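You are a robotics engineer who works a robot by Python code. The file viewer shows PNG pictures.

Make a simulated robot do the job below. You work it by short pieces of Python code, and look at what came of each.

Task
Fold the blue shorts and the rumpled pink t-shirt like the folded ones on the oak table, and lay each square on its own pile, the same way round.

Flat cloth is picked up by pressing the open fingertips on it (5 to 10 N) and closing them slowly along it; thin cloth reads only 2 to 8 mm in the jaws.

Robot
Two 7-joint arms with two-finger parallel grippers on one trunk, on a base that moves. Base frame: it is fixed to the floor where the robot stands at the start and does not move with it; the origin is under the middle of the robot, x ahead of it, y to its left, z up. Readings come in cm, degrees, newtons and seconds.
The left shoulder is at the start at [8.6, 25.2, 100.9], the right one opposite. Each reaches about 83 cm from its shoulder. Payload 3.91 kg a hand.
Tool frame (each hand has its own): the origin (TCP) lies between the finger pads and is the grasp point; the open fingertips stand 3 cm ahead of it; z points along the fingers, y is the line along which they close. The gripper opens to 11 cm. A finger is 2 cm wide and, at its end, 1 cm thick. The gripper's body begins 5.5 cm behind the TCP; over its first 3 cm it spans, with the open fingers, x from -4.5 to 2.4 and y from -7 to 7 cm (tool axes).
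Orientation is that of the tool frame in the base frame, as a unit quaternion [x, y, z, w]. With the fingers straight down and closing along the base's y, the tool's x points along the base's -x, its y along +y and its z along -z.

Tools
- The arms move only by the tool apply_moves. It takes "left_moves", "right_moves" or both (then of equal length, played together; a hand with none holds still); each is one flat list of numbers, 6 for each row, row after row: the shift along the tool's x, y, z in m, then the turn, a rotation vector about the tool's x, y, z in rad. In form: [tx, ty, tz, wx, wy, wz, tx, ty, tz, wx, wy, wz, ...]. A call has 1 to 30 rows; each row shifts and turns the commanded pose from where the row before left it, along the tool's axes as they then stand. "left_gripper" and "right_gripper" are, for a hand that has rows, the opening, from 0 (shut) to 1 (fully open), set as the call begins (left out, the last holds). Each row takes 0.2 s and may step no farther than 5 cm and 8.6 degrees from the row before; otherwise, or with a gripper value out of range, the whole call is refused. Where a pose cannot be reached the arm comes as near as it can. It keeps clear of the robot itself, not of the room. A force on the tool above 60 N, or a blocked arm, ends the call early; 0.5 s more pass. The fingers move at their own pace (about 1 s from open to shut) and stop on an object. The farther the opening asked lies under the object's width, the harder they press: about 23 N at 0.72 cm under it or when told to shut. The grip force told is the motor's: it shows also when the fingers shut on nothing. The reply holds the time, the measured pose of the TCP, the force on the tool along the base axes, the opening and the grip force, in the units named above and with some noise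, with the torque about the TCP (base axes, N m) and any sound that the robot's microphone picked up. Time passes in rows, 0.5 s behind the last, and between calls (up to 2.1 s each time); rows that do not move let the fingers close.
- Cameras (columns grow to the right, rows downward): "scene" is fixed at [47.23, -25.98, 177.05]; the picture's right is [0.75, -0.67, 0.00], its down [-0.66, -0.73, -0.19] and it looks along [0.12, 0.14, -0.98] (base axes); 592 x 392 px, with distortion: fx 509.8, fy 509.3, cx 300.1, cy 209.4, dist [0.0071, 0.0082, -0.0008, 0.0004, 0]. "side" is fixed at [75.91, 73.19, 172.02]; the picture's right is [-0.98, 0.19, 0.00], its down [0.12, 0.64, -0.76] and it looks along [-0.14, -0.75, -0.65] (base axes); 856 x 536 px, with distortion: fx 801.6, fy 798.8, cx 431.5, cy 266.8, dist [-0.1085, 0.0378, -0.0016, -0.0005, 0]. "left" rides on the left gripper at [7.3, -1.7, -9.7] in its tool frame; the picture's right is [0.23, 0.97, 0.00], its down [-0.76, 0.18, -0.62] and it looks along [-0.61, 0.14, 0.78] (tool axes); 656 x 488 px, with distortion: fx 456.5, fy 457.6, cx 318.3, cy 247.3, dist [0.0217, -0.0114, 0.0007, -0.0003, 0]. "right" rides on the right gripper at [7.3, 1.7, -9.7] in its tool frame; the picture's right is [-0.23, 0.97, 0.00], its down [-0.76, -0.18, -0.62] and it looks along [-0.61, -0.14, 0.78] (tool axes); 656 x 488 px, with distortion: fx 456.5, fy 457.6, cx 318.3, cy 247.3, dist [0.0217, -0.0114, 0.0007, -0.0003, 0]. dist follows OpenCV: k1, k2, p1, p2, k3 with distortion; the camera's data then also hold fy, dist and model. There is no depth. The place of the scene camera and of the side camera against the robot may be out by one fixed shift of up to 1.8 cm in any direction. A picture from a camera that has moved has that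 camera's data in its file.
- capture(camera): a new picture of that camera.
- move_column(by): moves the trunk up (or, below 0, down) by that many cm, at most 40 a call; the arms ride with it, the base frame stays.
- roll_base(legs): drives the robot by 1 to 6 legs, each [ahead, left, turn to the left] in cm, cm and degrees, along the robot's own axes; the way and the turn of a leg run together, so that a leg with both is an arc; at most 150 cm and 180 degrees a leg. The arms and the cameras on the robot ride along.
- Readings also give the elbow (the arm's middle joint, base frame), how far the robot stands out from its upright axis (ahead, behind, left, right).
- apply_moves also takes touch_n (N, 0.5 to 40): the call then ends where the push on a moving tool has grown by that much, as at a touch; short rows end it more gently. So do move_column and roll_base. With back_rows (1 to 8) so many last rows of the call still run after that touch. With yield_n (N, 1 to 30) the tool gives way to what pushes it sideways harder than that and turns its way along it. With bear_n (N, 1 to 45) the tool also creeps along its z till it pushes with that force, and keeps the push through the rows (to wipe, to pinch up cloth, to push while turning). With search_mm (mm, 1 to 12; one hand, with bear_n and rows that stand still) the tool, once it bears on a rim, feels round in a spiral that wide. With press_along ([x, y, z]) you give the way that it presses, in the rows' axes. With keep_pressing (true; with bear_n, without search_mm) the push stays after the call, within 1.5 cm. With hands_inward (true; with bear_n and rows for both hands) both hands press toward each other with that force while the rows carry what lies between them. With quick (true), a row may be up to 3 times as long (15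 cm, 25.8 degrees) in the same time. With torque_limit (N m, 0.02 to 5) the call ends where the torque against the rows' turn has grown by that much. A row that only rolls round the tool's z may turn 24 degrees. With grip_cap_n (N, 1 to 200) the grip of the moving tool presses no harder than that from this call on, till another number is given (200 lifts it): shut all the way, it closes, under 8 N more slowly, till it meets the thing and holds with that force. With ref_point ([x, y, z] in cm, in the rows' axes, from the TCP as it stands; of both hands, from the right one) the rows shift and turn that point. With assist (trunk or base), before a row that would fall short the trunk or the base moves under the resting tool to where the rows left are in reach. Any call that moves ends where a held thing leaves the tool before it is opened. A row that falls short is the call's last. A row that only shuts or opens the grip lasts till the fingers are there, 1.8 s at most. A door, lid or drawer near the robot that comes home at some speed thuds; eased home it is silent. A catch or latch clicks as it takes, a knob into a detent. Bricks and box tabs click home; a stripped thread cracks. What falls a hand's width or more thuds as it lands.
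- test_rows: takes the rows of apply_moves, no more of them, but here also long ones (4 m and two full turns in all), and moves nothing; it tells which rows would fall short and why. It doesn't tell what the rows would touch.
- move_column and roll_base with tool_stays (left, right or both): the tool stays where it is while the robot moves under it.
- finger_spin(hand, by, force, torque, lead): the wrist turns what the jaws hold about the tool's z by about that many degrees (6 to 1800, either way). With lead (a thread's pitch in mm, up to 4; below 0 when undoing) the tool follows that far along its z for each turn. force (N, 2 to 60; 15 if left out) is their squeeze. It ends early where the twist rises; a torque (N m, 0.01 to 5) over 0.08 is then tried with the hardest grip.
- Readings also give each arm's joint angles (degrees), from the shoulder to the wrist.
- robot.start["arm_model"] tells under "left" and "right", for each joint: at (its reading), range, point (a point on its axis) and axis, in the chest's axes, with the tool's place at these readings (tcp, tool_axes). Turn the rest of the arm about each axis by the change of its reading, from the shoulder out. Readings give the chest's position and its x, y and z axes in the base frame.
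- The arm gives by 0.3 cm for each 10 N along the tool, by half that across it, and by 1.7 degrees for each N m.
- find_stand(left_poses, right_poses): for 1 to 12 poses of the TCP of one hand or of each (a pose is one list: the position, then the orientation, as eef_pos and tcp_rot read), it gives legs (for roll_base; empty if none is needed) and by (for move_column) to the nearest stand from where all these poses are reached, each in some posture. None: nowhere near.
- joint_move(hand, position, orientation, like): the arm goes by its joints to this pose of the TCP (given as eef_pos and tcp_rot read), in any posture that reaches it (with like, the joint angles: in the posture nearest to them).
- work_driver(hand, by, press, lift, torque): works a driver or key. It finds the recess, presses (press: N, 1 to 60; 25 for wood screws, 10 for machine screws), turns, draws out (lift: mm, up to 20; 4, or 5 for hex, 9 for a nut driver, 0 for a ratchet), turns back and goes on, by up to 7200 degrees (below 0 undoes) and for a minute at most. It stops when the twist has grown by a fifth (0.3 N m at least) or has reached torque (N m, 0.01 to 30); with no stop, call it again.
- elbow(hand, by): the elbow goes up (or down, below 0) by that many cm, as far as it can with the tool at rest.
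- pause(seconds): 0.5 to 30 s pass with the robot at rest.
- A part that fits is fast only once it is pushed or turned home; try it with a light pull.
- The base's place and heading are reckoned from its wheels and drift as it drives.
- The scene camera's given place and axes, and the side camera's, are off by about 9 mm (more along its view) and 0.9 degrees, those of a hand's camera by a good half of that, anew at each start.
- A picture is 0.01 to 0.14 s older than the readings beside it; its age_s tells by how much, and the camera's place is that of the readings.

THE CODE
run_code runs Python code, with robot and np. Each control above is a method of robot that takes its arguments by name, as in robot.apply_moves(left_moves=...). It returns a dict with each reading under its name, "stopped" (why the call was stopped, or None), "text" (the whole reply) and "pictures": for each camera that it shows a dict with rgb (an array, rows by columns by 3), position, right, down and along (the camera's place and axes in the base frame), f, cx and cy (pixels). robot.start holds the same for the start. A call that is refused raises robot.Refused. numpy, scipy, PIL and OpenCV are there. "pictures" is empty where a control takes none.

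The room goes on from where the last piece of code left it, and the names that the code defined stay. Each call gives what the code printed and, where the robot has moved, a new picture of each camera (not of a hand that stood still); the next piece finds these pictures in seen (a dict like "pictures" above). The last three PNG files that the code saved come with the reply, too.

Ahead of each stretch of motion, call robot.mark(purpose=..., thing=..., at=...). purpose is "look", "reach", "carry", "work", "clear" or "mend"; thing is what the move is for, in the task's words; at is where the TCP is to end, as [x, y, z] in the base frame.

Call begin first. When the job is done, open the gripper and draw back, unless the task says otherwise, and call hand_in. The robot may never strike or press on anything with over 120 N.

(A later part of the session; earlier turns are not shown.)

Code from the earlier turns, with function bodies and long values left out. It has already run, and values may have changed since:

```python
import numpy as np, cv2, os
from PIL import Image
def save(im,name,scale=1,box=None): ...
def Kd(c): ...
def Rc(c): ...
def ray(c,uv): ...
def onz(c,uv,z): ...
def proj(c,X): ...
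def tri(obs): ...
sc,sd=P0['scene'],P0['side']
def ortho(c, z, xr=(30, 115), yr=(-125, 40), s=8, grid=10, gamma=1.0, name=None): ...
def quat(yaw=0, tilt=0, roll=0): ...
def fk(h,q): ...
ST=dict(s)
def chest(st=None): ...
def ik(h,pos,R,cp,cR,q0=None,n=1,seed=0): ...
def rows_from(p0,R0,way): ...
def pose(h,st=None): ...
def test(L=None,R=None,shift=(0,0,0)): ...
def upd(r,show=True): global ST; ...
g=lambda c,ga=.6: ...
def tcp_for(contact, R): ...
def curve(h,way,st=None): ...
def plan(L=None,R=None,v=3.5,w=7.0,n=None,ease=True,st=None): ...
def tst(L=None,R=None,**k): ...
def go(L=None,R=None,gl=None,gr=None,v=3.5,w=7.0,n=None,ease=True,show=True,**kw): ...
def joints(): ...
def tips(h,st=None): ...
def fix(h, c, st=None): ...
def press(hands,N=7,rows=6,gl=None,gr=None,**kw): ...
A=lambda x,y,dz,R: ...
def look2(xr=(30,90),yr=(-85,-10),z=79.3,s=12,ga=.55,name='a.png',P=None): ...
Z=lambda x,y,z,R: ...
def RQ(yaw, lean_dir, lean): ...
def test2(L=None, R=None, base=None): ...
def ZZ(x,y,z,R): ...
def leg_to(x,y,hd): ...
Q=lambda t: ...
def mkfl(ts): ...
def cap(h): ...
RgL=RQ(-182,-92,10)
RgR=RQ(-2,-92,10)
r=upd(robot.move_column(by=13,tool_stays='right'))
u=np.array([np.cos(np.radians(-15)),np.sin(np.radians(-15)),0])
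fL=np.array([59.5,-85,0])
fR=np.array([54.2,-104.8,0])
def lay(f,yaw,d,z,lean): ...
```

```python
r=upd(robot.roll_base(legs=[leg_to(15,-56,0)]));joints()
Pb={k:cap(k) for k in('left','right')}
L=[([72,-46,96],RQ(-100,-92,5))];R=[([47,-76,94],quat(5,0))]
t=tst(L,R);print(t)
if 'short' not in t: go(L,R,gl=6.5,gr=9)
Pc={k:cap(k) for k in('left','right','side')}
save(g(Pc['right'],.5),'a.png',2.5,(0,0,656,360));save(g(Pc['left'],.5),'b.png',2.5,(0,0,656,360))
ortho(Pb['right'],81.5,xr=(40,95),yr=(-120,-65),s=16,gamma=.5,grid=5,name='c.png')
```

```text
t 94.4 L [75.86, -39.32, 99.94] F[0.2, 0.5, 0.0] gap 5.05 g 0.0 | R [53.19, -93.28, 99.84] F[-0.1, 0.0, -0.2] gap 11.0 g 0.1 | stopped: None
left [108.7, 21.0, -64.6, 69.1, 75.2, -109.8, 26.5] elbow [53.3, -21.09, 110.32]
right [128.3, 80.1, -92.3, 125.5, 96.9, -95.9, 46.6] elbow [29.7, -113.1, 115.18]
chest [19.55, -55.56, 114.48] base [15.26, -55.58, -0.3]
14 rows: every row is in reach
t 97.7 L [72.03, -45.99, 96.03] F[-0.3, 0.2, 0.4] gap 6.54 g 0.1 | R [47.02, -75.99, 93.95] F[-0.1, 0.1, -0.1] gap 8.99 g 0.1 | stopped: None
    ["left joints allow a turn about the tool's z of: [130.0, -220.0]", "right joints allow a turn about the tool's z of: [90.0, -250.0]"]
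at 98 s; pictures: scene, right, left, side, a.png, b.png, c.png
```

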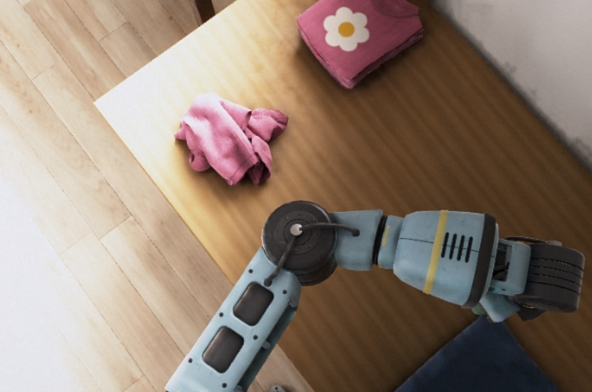

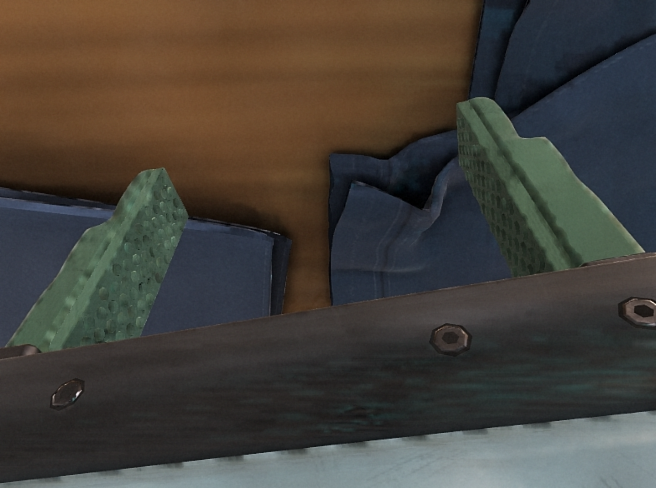

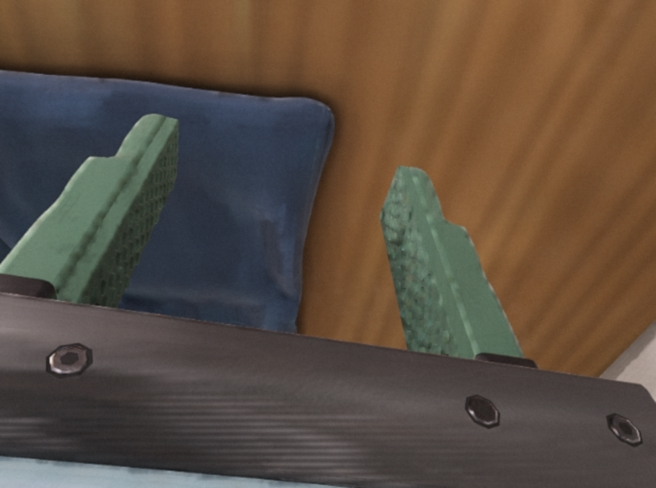

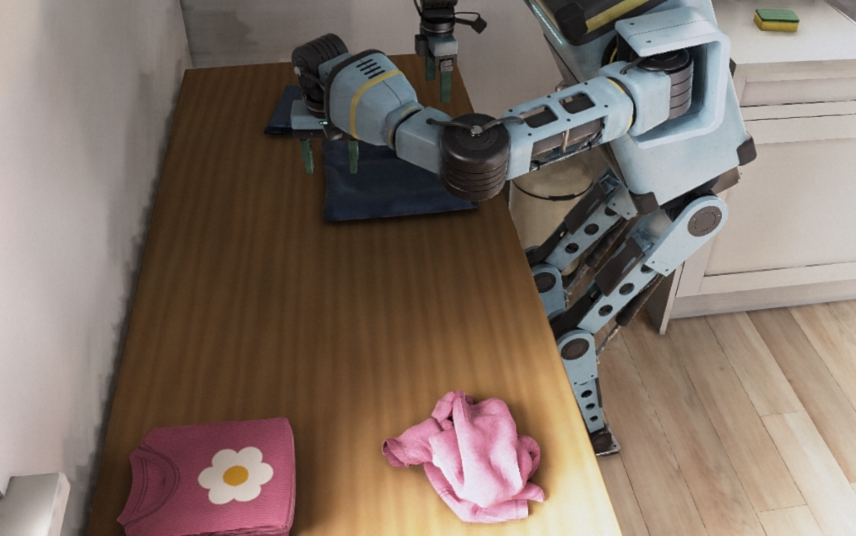

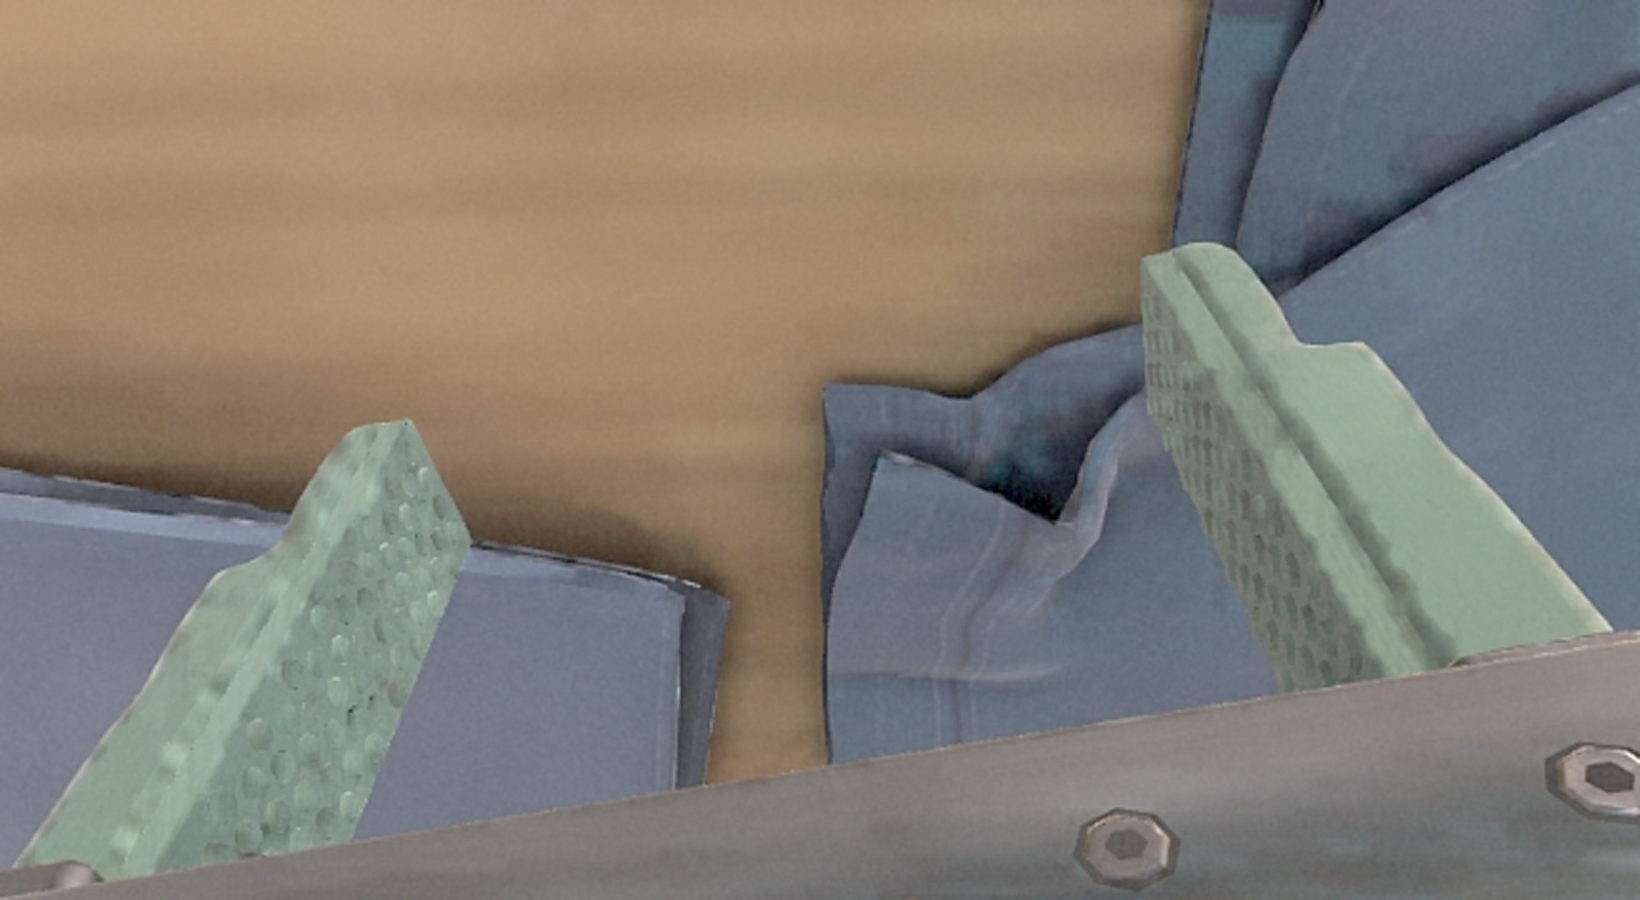

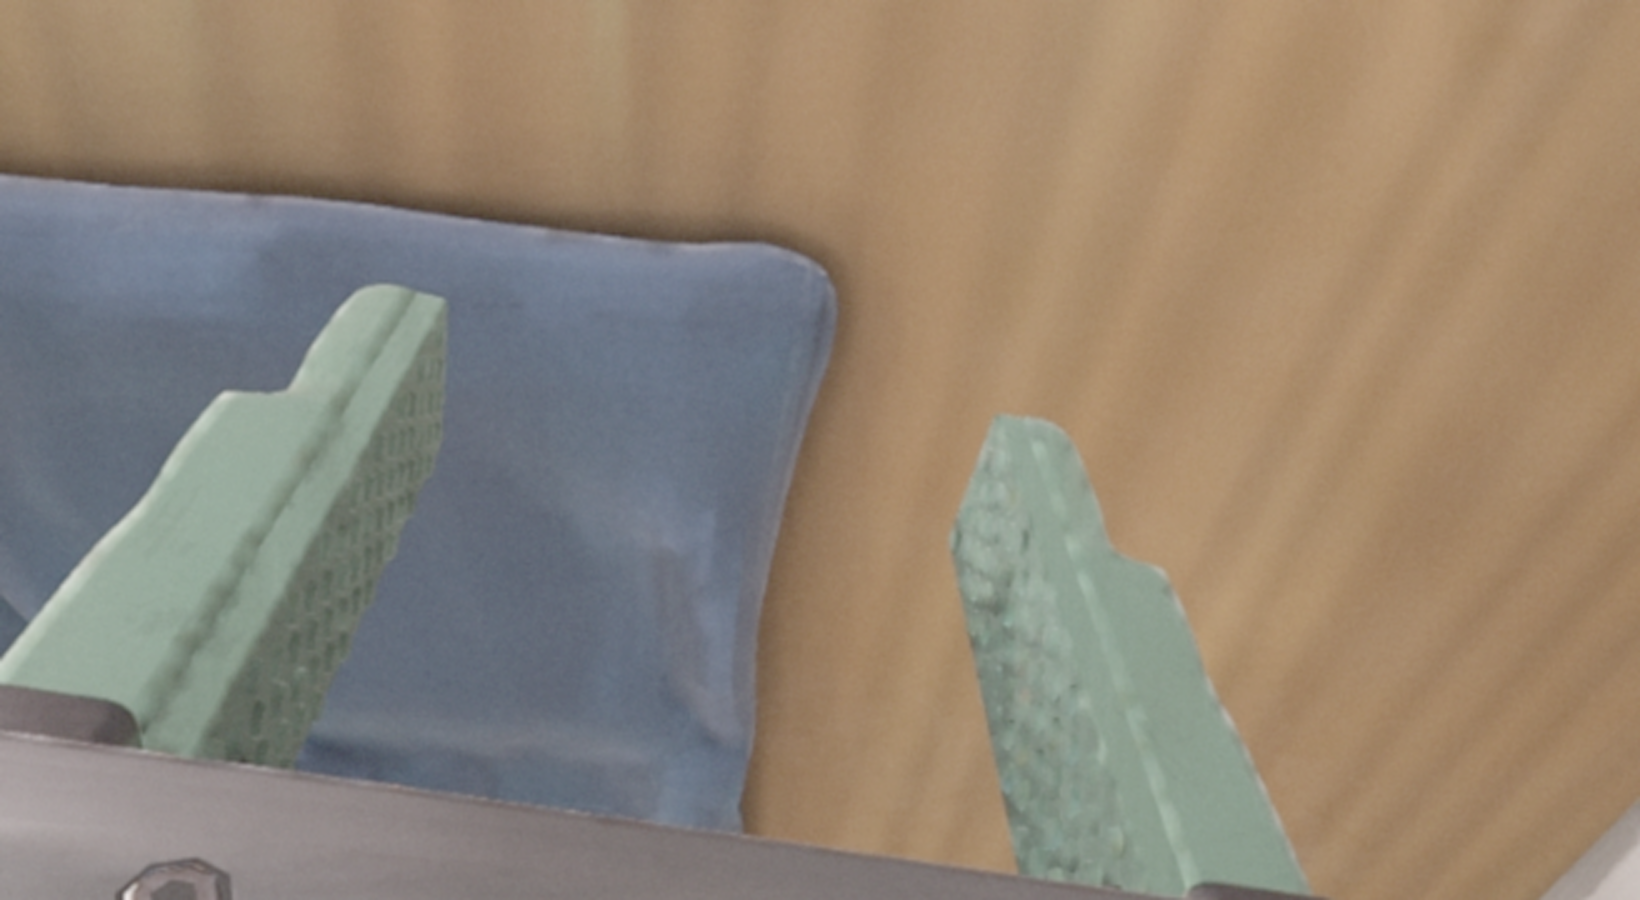

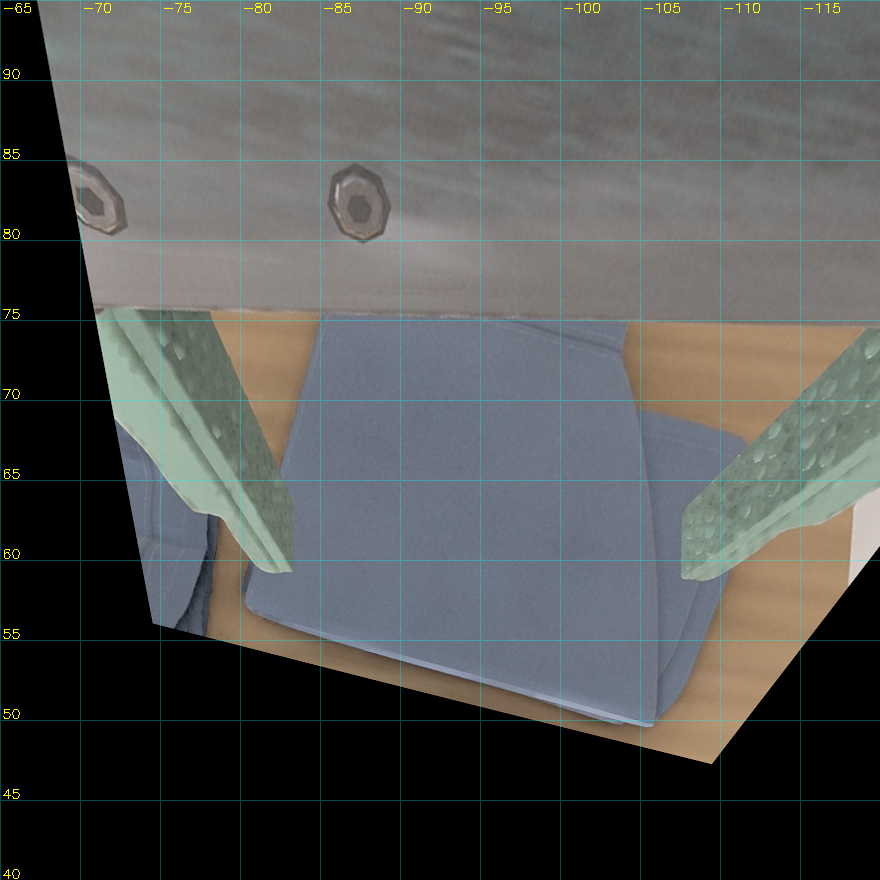

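```python
ortho(Pc['left'],79.7,xr=(40,80),yr=(-80,-42),s=18,gamma=.5,grid=5,name='b.png')
L=[ZZ(68.5,-52.5,86,RgL)];R=[ZZ(47.5,-52,86,RgR)]
t=tst(L,R);print(t)
if 'short' not in t: go(L,R,gl=7,gr=7)
Pd={k:cap(k) for k in('left','right')}
a=ortho(Pd['left'],79.7,xr=(40,80),yr=(-75,-42),s=22,gamma=.5,grid=5);b=ortho(Pd['right'],79.7,xr=(40,80),yr=(-75,-42),s=22,gamma=.5,grid=5)
Image.fromarray(np.hstack([a,b])).save('a.png');joints()
```

```text
14 rows: every row is in reach
t 101.0 L [68.51, -52.04, 88.93] F[-0.4, 0.5, 0.5] gap 7.04 g 0.1 | R [47.39, -51.48, 89.17] F[0.0, -0.1, 0.0] gap 7.01 g 0.0 | stopped: None
    ["left joints allow a turn about the tool's z of: [50.0, -300.0]", "right joints allow a turn about the tool's z of: [60.0, -280.0]"]
left [102.5, 19.3, -79.9, 85.4, 81.0, -85.5, -117.5] elbow [52.9, -22.3, 106.19]
right [115.4, 0.2, -98.9, 108.8, 89.3, -91.0, 110.4] elbow [54.5, -78.0, 112.4]
chest [19.53, -55.59, 114.54] base [15.26, -55.57, -0.3]
at 101 s; pictures: scene, right, left, side, b.png, a.png
```

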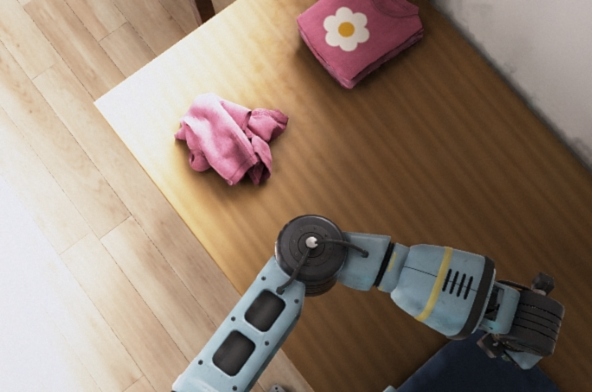

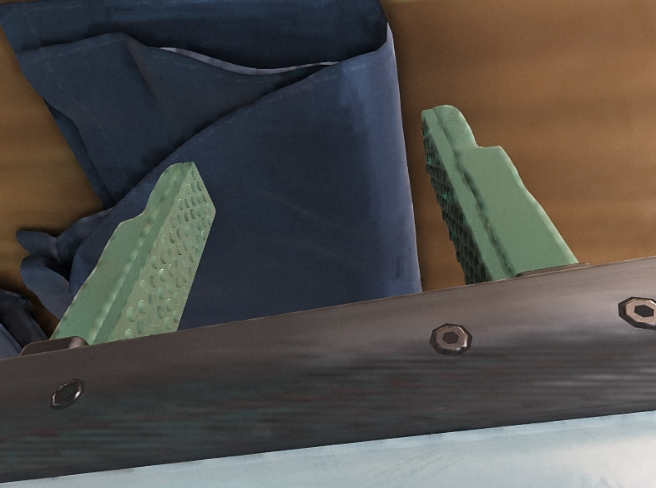

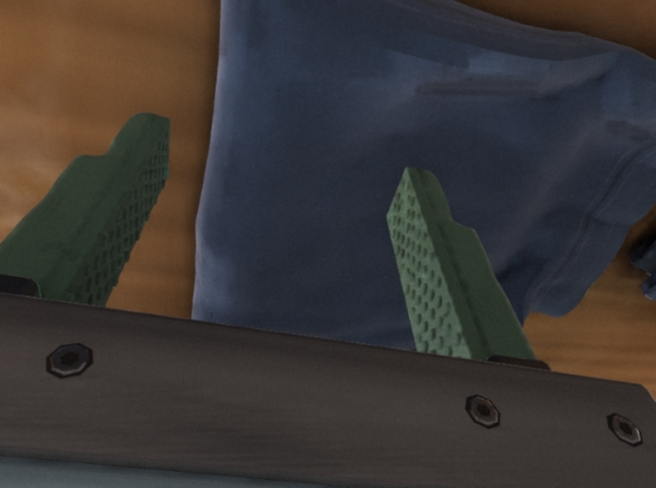

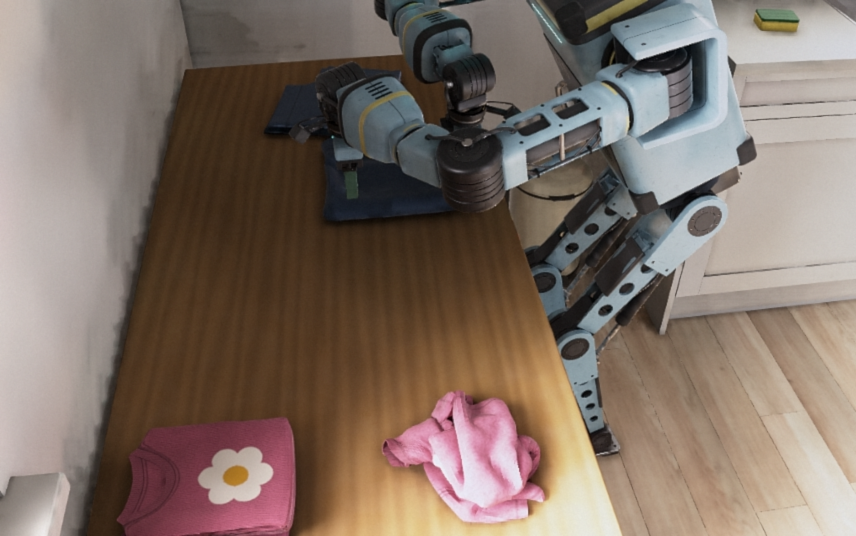

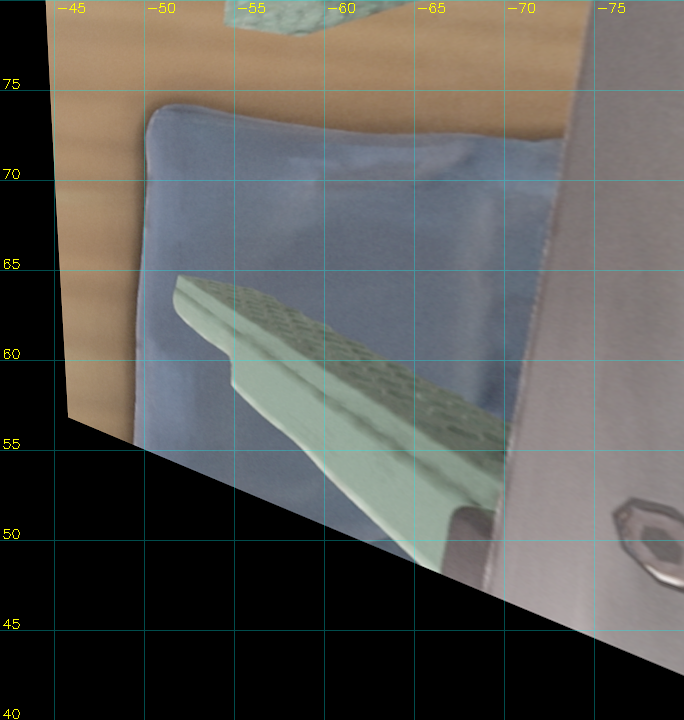

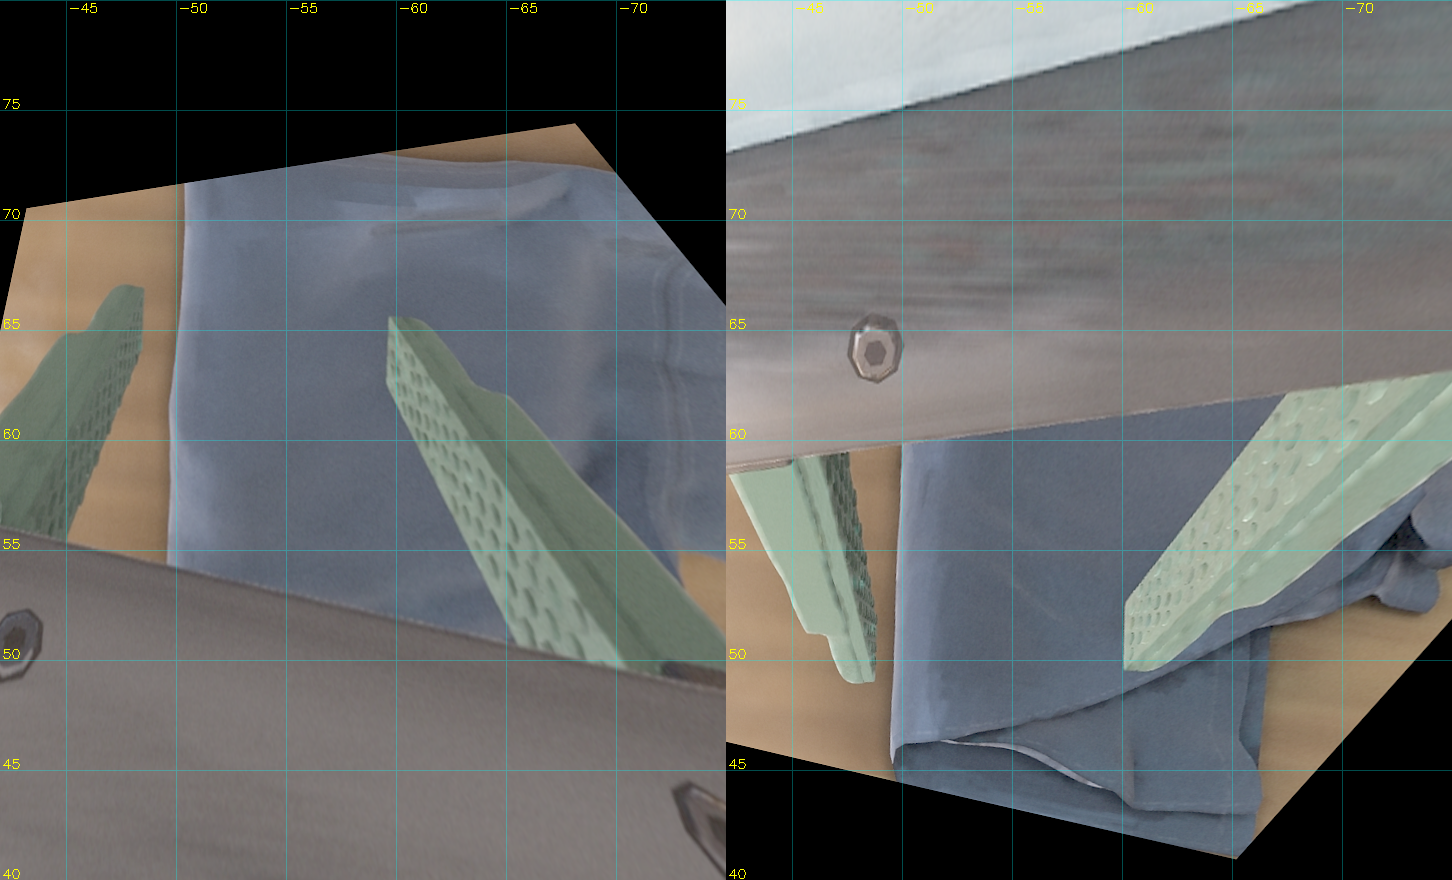

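```python
L=[ZZ(69,-53.1,79.4,RgL)];R=[ZZ(50.5,-52.4,79.6,RgR)]
t=tst(L,R,v=2.2);print(t)
def press2(hands,N=7,rows=6,gl=None,gr=None,**kw):
    a={h+'_moves':[0.]*6*rows for h in hands}
    if gl is not None:a['left_gripper']=gl/11
    if gr is not None:a['right_gripper']=gr/11
    return upd(robot.apply_moves(**a,bear_n=N,**kw))
if 'short' not in t:
    go(L,R,v=2.2)
    robot.mark(purpose='work',thing='blue shorts (grip the cross fold)',at=ST['left_eef_pos'])
    press2(['left','right'],7,6)
```

```text
6 rows: every row is in reach
t 102.6 L [69.01, -52.55, 82.31] F[0.0, 0.2, 0.0] gap 7.04 g 0.1 | R [50.46, -51.93, 82.48] F[-0.3, 0.4, 0.1] gap 7.01 g 0.0 | stopped: None
    ["left joints allow a turn about the tool's z of: [50.0, -320.0]", "right joints allow a turn about the tool's z of: [70.0, -270.0]"]
t 104.0 L [69.0, -52.69, 81.51] F[0.2, 0.9, 6.0] gap 7.01 g 0.1 | R [50.52, -52.01, 81.81] F[-0.2, 0.5, 7.5] gap 6.97 g 0.1 | stopped: None
    ["left joints allow a turn about the tool's z of: [50.0, -320.0]", "right joints allow a turn about the tool's z of: [80.0, -270.0]"]
at 104 s; pictures: scene, right, left, side
```

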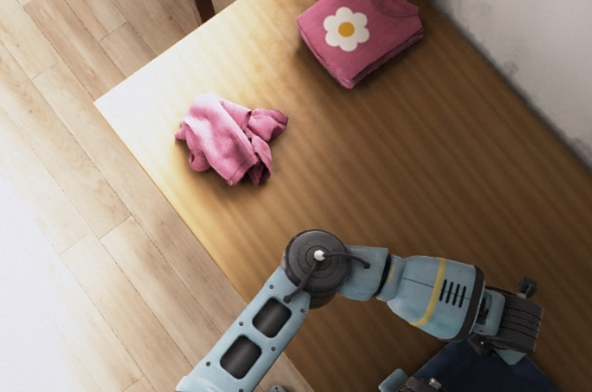

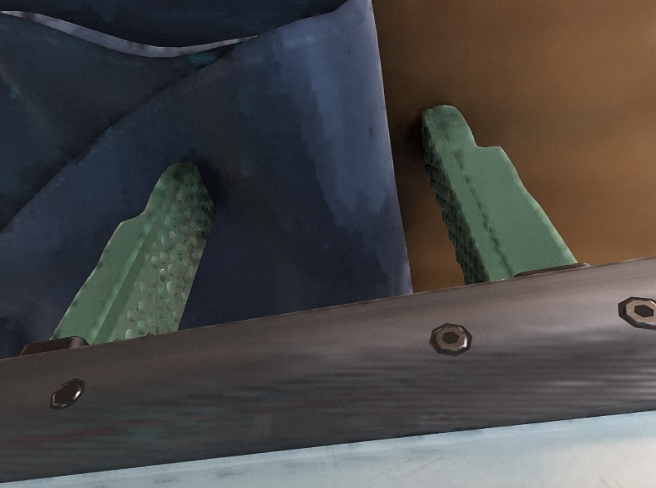

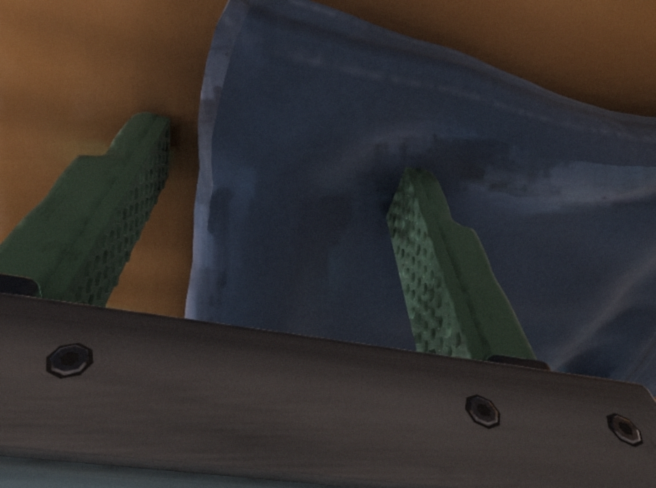

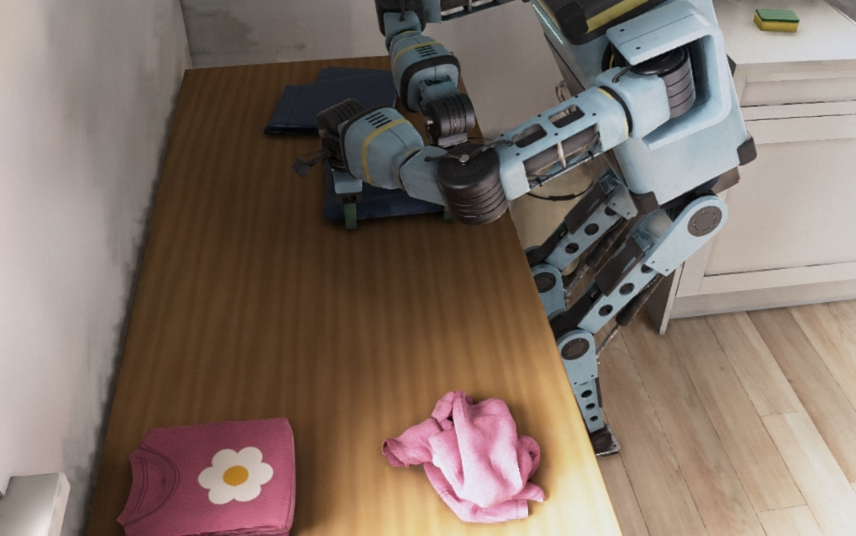

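```python
print(ST['left_moment'],ST['right_moment'])
press2(['left','right'],7,6,gl=0,gr=0,grip_cap_n=200)
```

```text
[0.07, 0.0, 0.02] [0.25, 0.03, -0.03]
t 109.4 L [69.0, -52.78, 81.5] F[-0.3, 0.2, 6.5] gap 0.99 g 22.1 | R [50.54, -52.12, 81.82] F[0.4, 0.1, 7.7] gap 1.3 g 23.3 | stopped: None
    ["left joints allow a turn about the tool's z of: [50.0, -320.0]", "right joints allow a turn about the tool's z of: [80.0, -270.0]"]
at 110 s; pictures: scene, right, left, side
```

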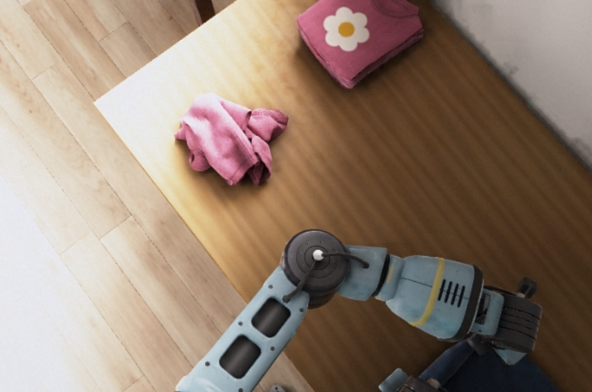

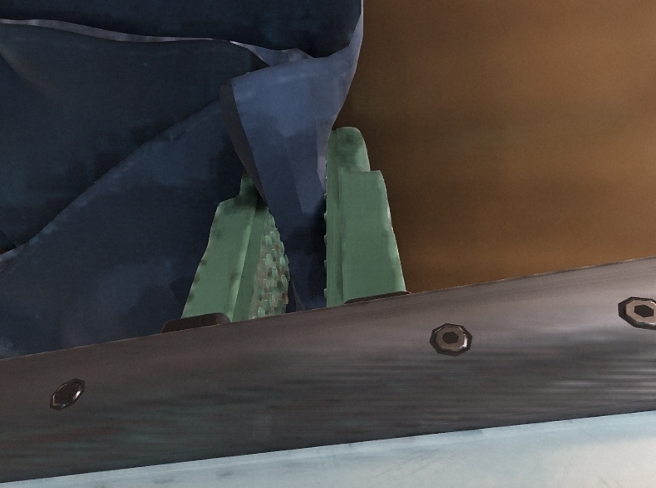

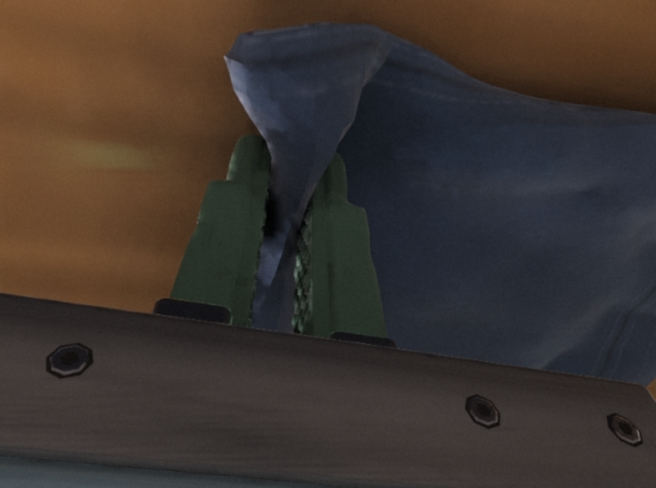

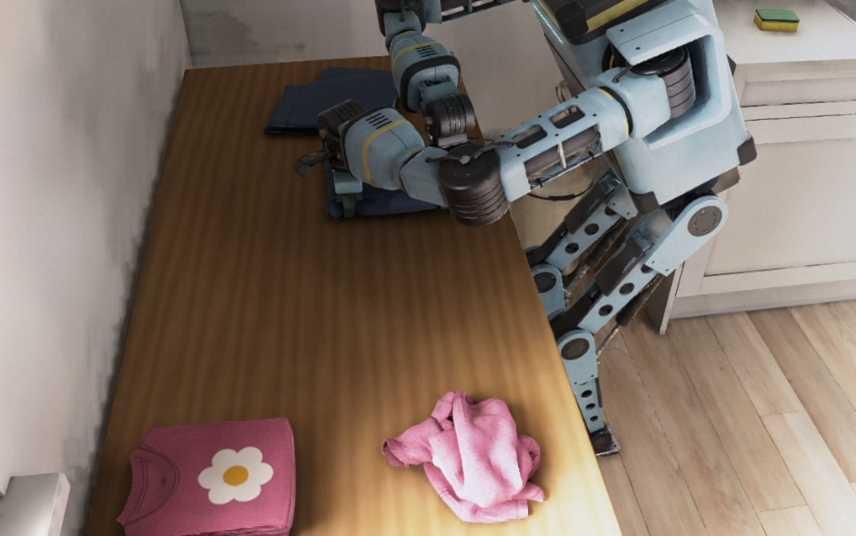

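```python
joints();print(ST['left_eef_pos'],ST['right_eef_pos'],ST['left_finger_gap'],ST['right_finger_gap'])
def tipc(h):
    p,R=pose(h);return p+3*R.apply([0,0,1])
print(tipc('left'),tipc('right'))
def pair(cx,cy,z,ang,lean,d=18.5):
    # both fingertips about a centre; ang = direction from the fold toward the waist
    a=np.radians(ang);n=np.array([-np.sin(a),np.cos(a)])
    l=ZZ(cx+n[0]*d/2,cy+n[1]*d/2,z,RQ(ang-90,ang,lean));r=ZZ(cx-n[0]*d/2,cy-n[1]*d/2,z,RQ(ang+90,ang,lean))
    return l,r
def pairs(lst):
    x=[pair(*p) for p in lst];return [a for a,b in x],[b for a,b in x]
print(pairs([(59.8,-53,78.7,-92,10)]))
Lw,Rw_=pairs([(59.7,-55,85,-92,10),(59.5,-62,97,-92,10),(59.5,-66,108,-88,10)])
print(tst(Lw,Rw_,v=2.5))
Lw2,Rw2=pairs([(59.7,-55,85,-92,10),(59.5,-62,97,-92,10),(60,-65,108,-85,10),(64,-66,110,-50,15),(68,-66,110,-10,25)])
print(tst(Lw2,Rw2,v=3))
```

```text
left [96.0, 16.9, -82.4, 79.7, 74.9, -78.6, -120.8] elbow [52.1, -23.69, 102.39]
right [108.7, 0.8, -105.2, 100.8, 81.3, -86.5, 103.9] elbow [54.09, -78.5, 108.22]
chest [19.45, -55.58, 114.54] base [15.26, -55.56, -0.3]
[69.0, -52.78, 81.5] [50.54, -52.12, 81.82] 0.99 1.3
[ 69.01 -53.31  78.55] [ 50.53 -52.65  78.87]
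([(array([ 69.06, -52.8 ,  81.65]), Rotation.from_matrix(array([[ 1.  , -0.03, -0.01],
                            [-0.03, -0.98, -0.17],
                            [-0.  ,  0.17, -0.98]])))], [(array([ 50.57, -52.16,  81.65]), Rotation.from_matrix(array([[-1.  ,  0.03, -0.01],
                            [ 0.03,  0.98, -0.17],
                            [-0.  , -0.17, -0.98]])))])
16 rows: every row is in reach
24 rows: every row is in reach
at 111 s; pictures: scene, side
```

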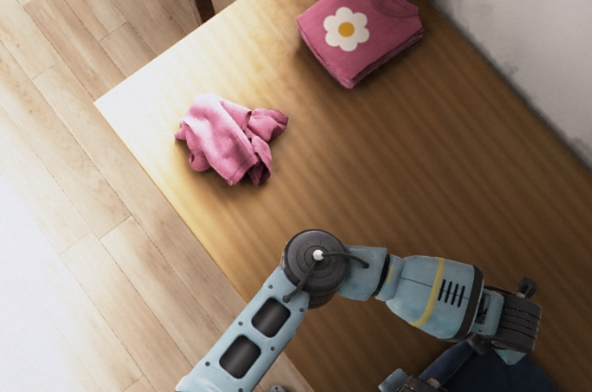

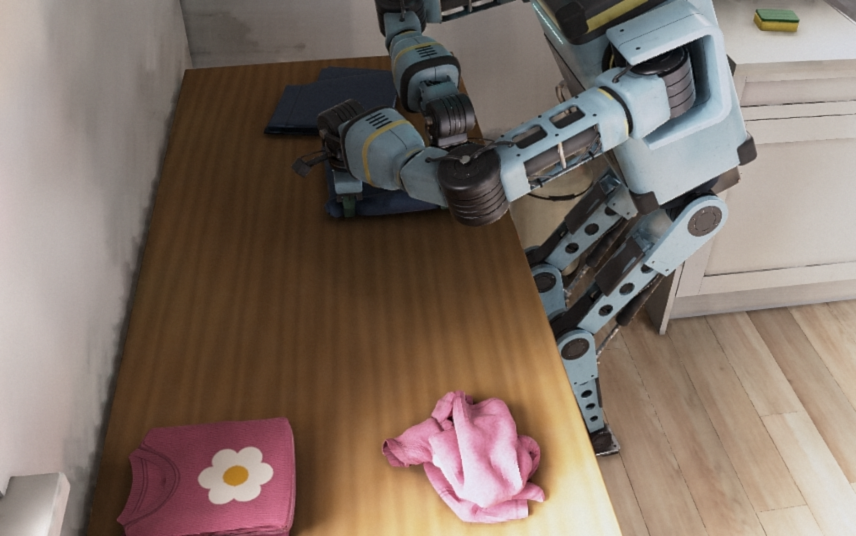

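```python
robot.mark(purpose='carry',thing='blue shorts (to their pile)',at=[60,-85,86])
Lw,Rw_=pairs([(59.7,-55,85,-92,10),(59.5,-61,95,-92,10)])
go(Lw,Rw_,v=2.2)
P={k:cap(k) for k in('left','right','side')};save(g(P['side'],.5),'b.png',5,(280,40,520,260))
```

```text
t 113.1 L [68.83, -60.78, 97.64] F[0.1, 0.6, -0.8] gap 0.93 g 20.4 | R [50.29, -60.17, 97.68] F[0.3, 0.3, -1.4] gap 1.12 g 19.2 | stopped: None
    ["left joints allow a turn about the tool's z of: [50.0, -290.0]", "right joints allow a turn about the tool's z of: [70.0, -270.0]"]
at 114 s; pictures: scene, right, left, side, b.png
```

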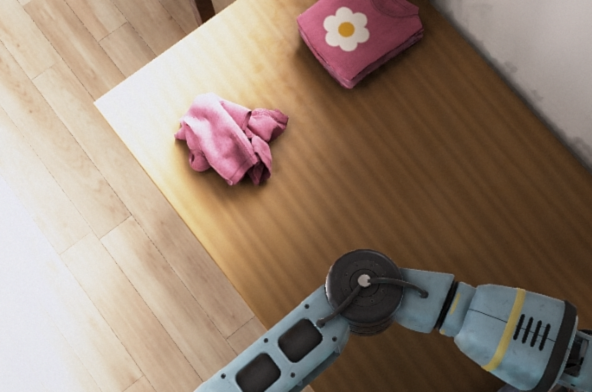

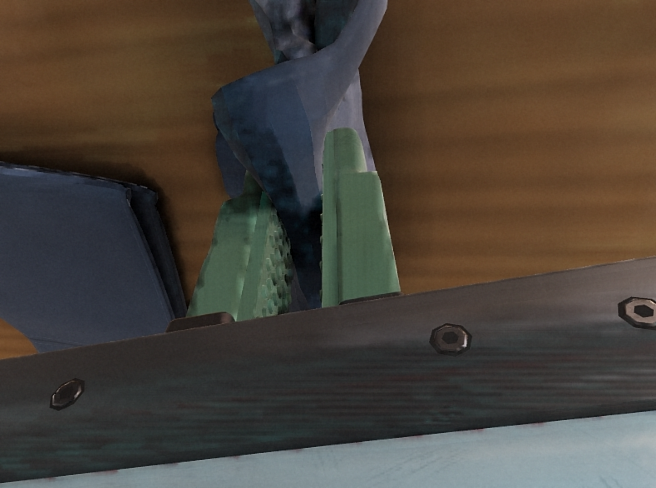

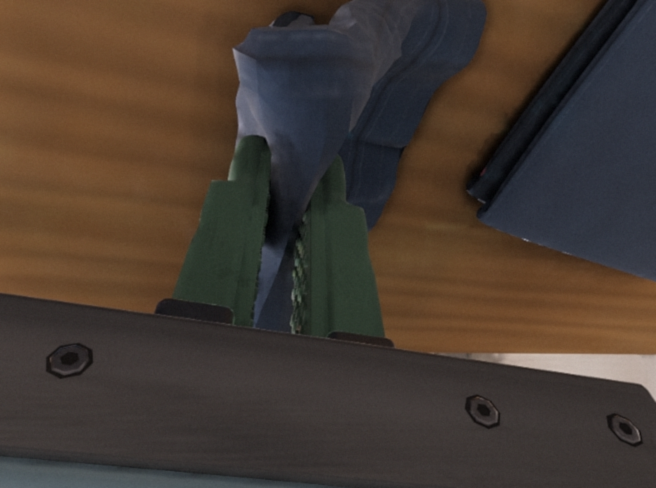

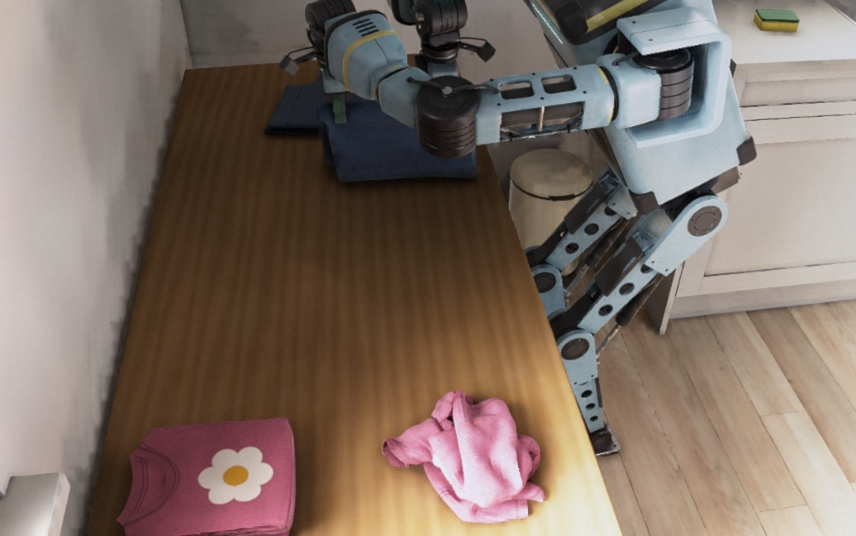

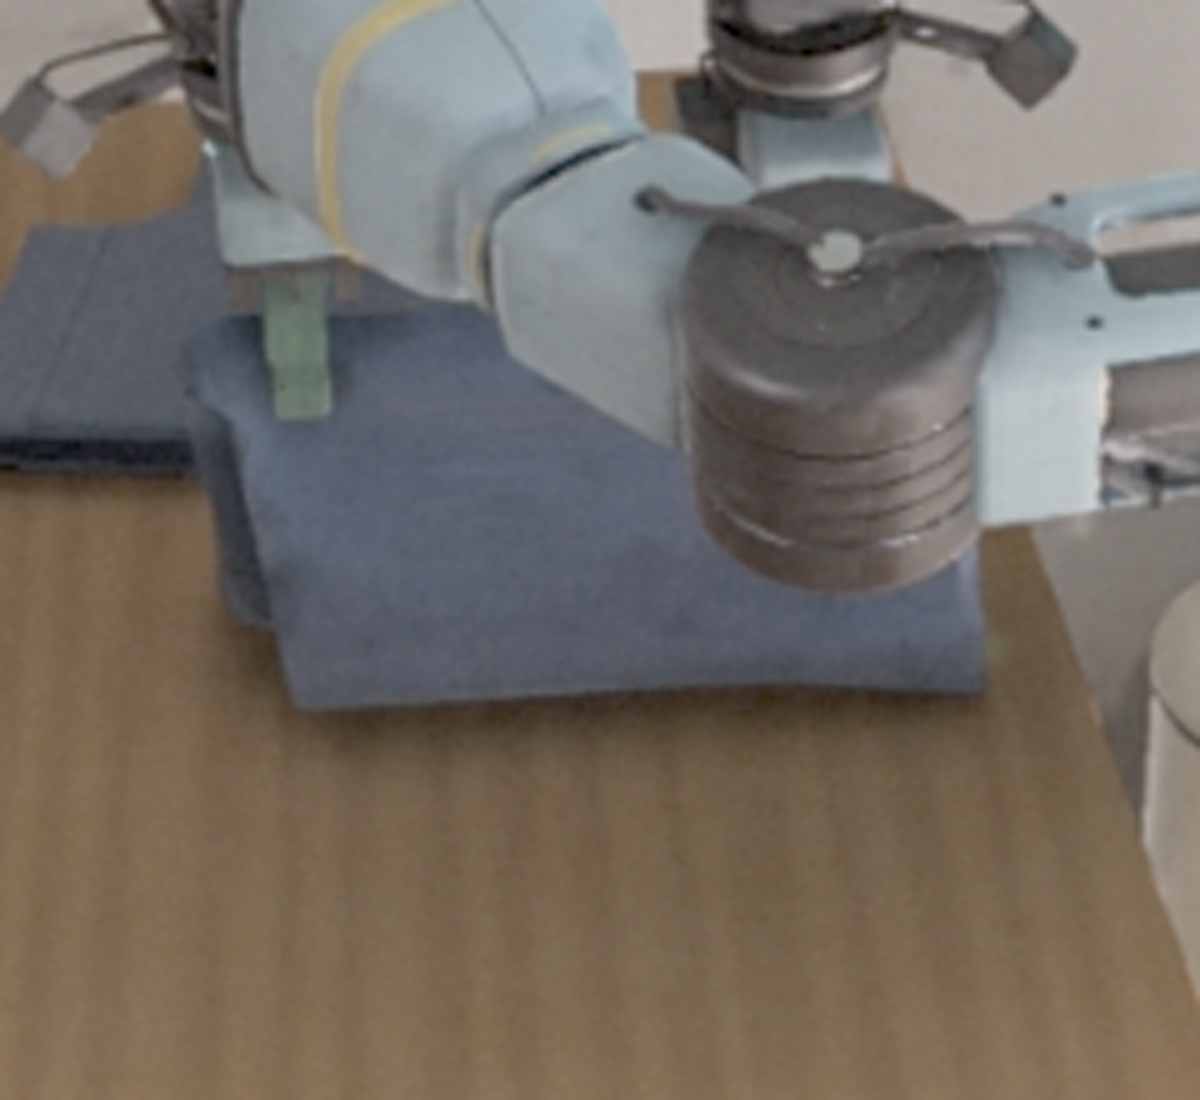

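```python
Lw,Rw_=pairs([(60,-65,107,-88,10),(64,-66,110,-52,15),(70,-66,110,-10,25)])
t=tst(Lw,Rw_,v=3,w=6);print(t)
if 'short' not in t:
    r=go(Lw,Rw_,v=3,w=6)
    if not r['stopped']:
        r=upd(robot.roll_base(legs=[leg_to(16,-84,-5)]));joints()
        upd(robot.pause(seconds=0.7))
Pe={k:cap(k) for k in('left','right','side')};save(g(Pe['side'],.5),'b.png',5,(200,0,460,200))
a=ortho(Pe['left'],81.5,xr=(42,95),yr=(-122,-70),s=16,gamma=.5,grid=5);b=ortho(Pe['right'],81.5,xr=(42,95),yr=(-122,-70),s=16,gamma=.5,grid=5)
Image.fromarray(np.hstack([a,b])).save('a.png');print(tipc('left'),tipc('right'))
```

```text
20 rows: every row is in reach
t 118.2 L [70.39, -56.58, 112.62] F[-0.2, -0.1, -1.4] gap 0.87 g 19.1 | R [67.17, -74.9, 112.7] F[-0.6, 0.0, -2.5] gap 0.81 g 22.2 | stopped: None
    ["left joints allow a turn about the tool's z of: [140.0, -200.0]", "right joints allow a turn about the tool's z of: [180.0, -150.0]"]
t 124.8 L [71.11, -79.86, 112.61] F[-0.2, -0.7, -1.1] gap 0.87 g 19.0 | R [66.86, -97.88, 112.66] F[-0.7, 0.1, -2.5] gap 0.81 g 22.1 | stopped: stopped in leg 1: the robot was blocked (the scanner: something stands in the base's way); the commanded pose is now the measured one
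    ['stops so far: 1', "stopped in leg 1: the robot was blocked (the scanner: something stands in the base's way); the commanded pose is now the measured one"]
left [124.7, 10.0, -71.8, 86.9, 73.3, -99.7, -26.4] elbow [56.7, -49.79, 119.11]
right [142.2, 41.4, -92.7, 109.1, 88.3, -91.9, -13.1] elbow [43.9, -122.28, 125.0]
chest [20.44, -75.87, 114.49] base [15.87, -75.73, -3.7]
t 125.6 L [71.11, -79.86, 112.61] F[0.0, -0.1, -1.2] gap 0.87 g 18.9 | R [66.86, -97.88, 112.66] F[-0.6, 0.2, -2.5] gap 0.81 g 22.1 | stopped: None
    ['stops so far: 1']
[ 72.35 -80.15 109.89] [ 68.08 -98.19 109.94]
at 126 s; pictures: scene, right, left, side, b.png, a.png
```

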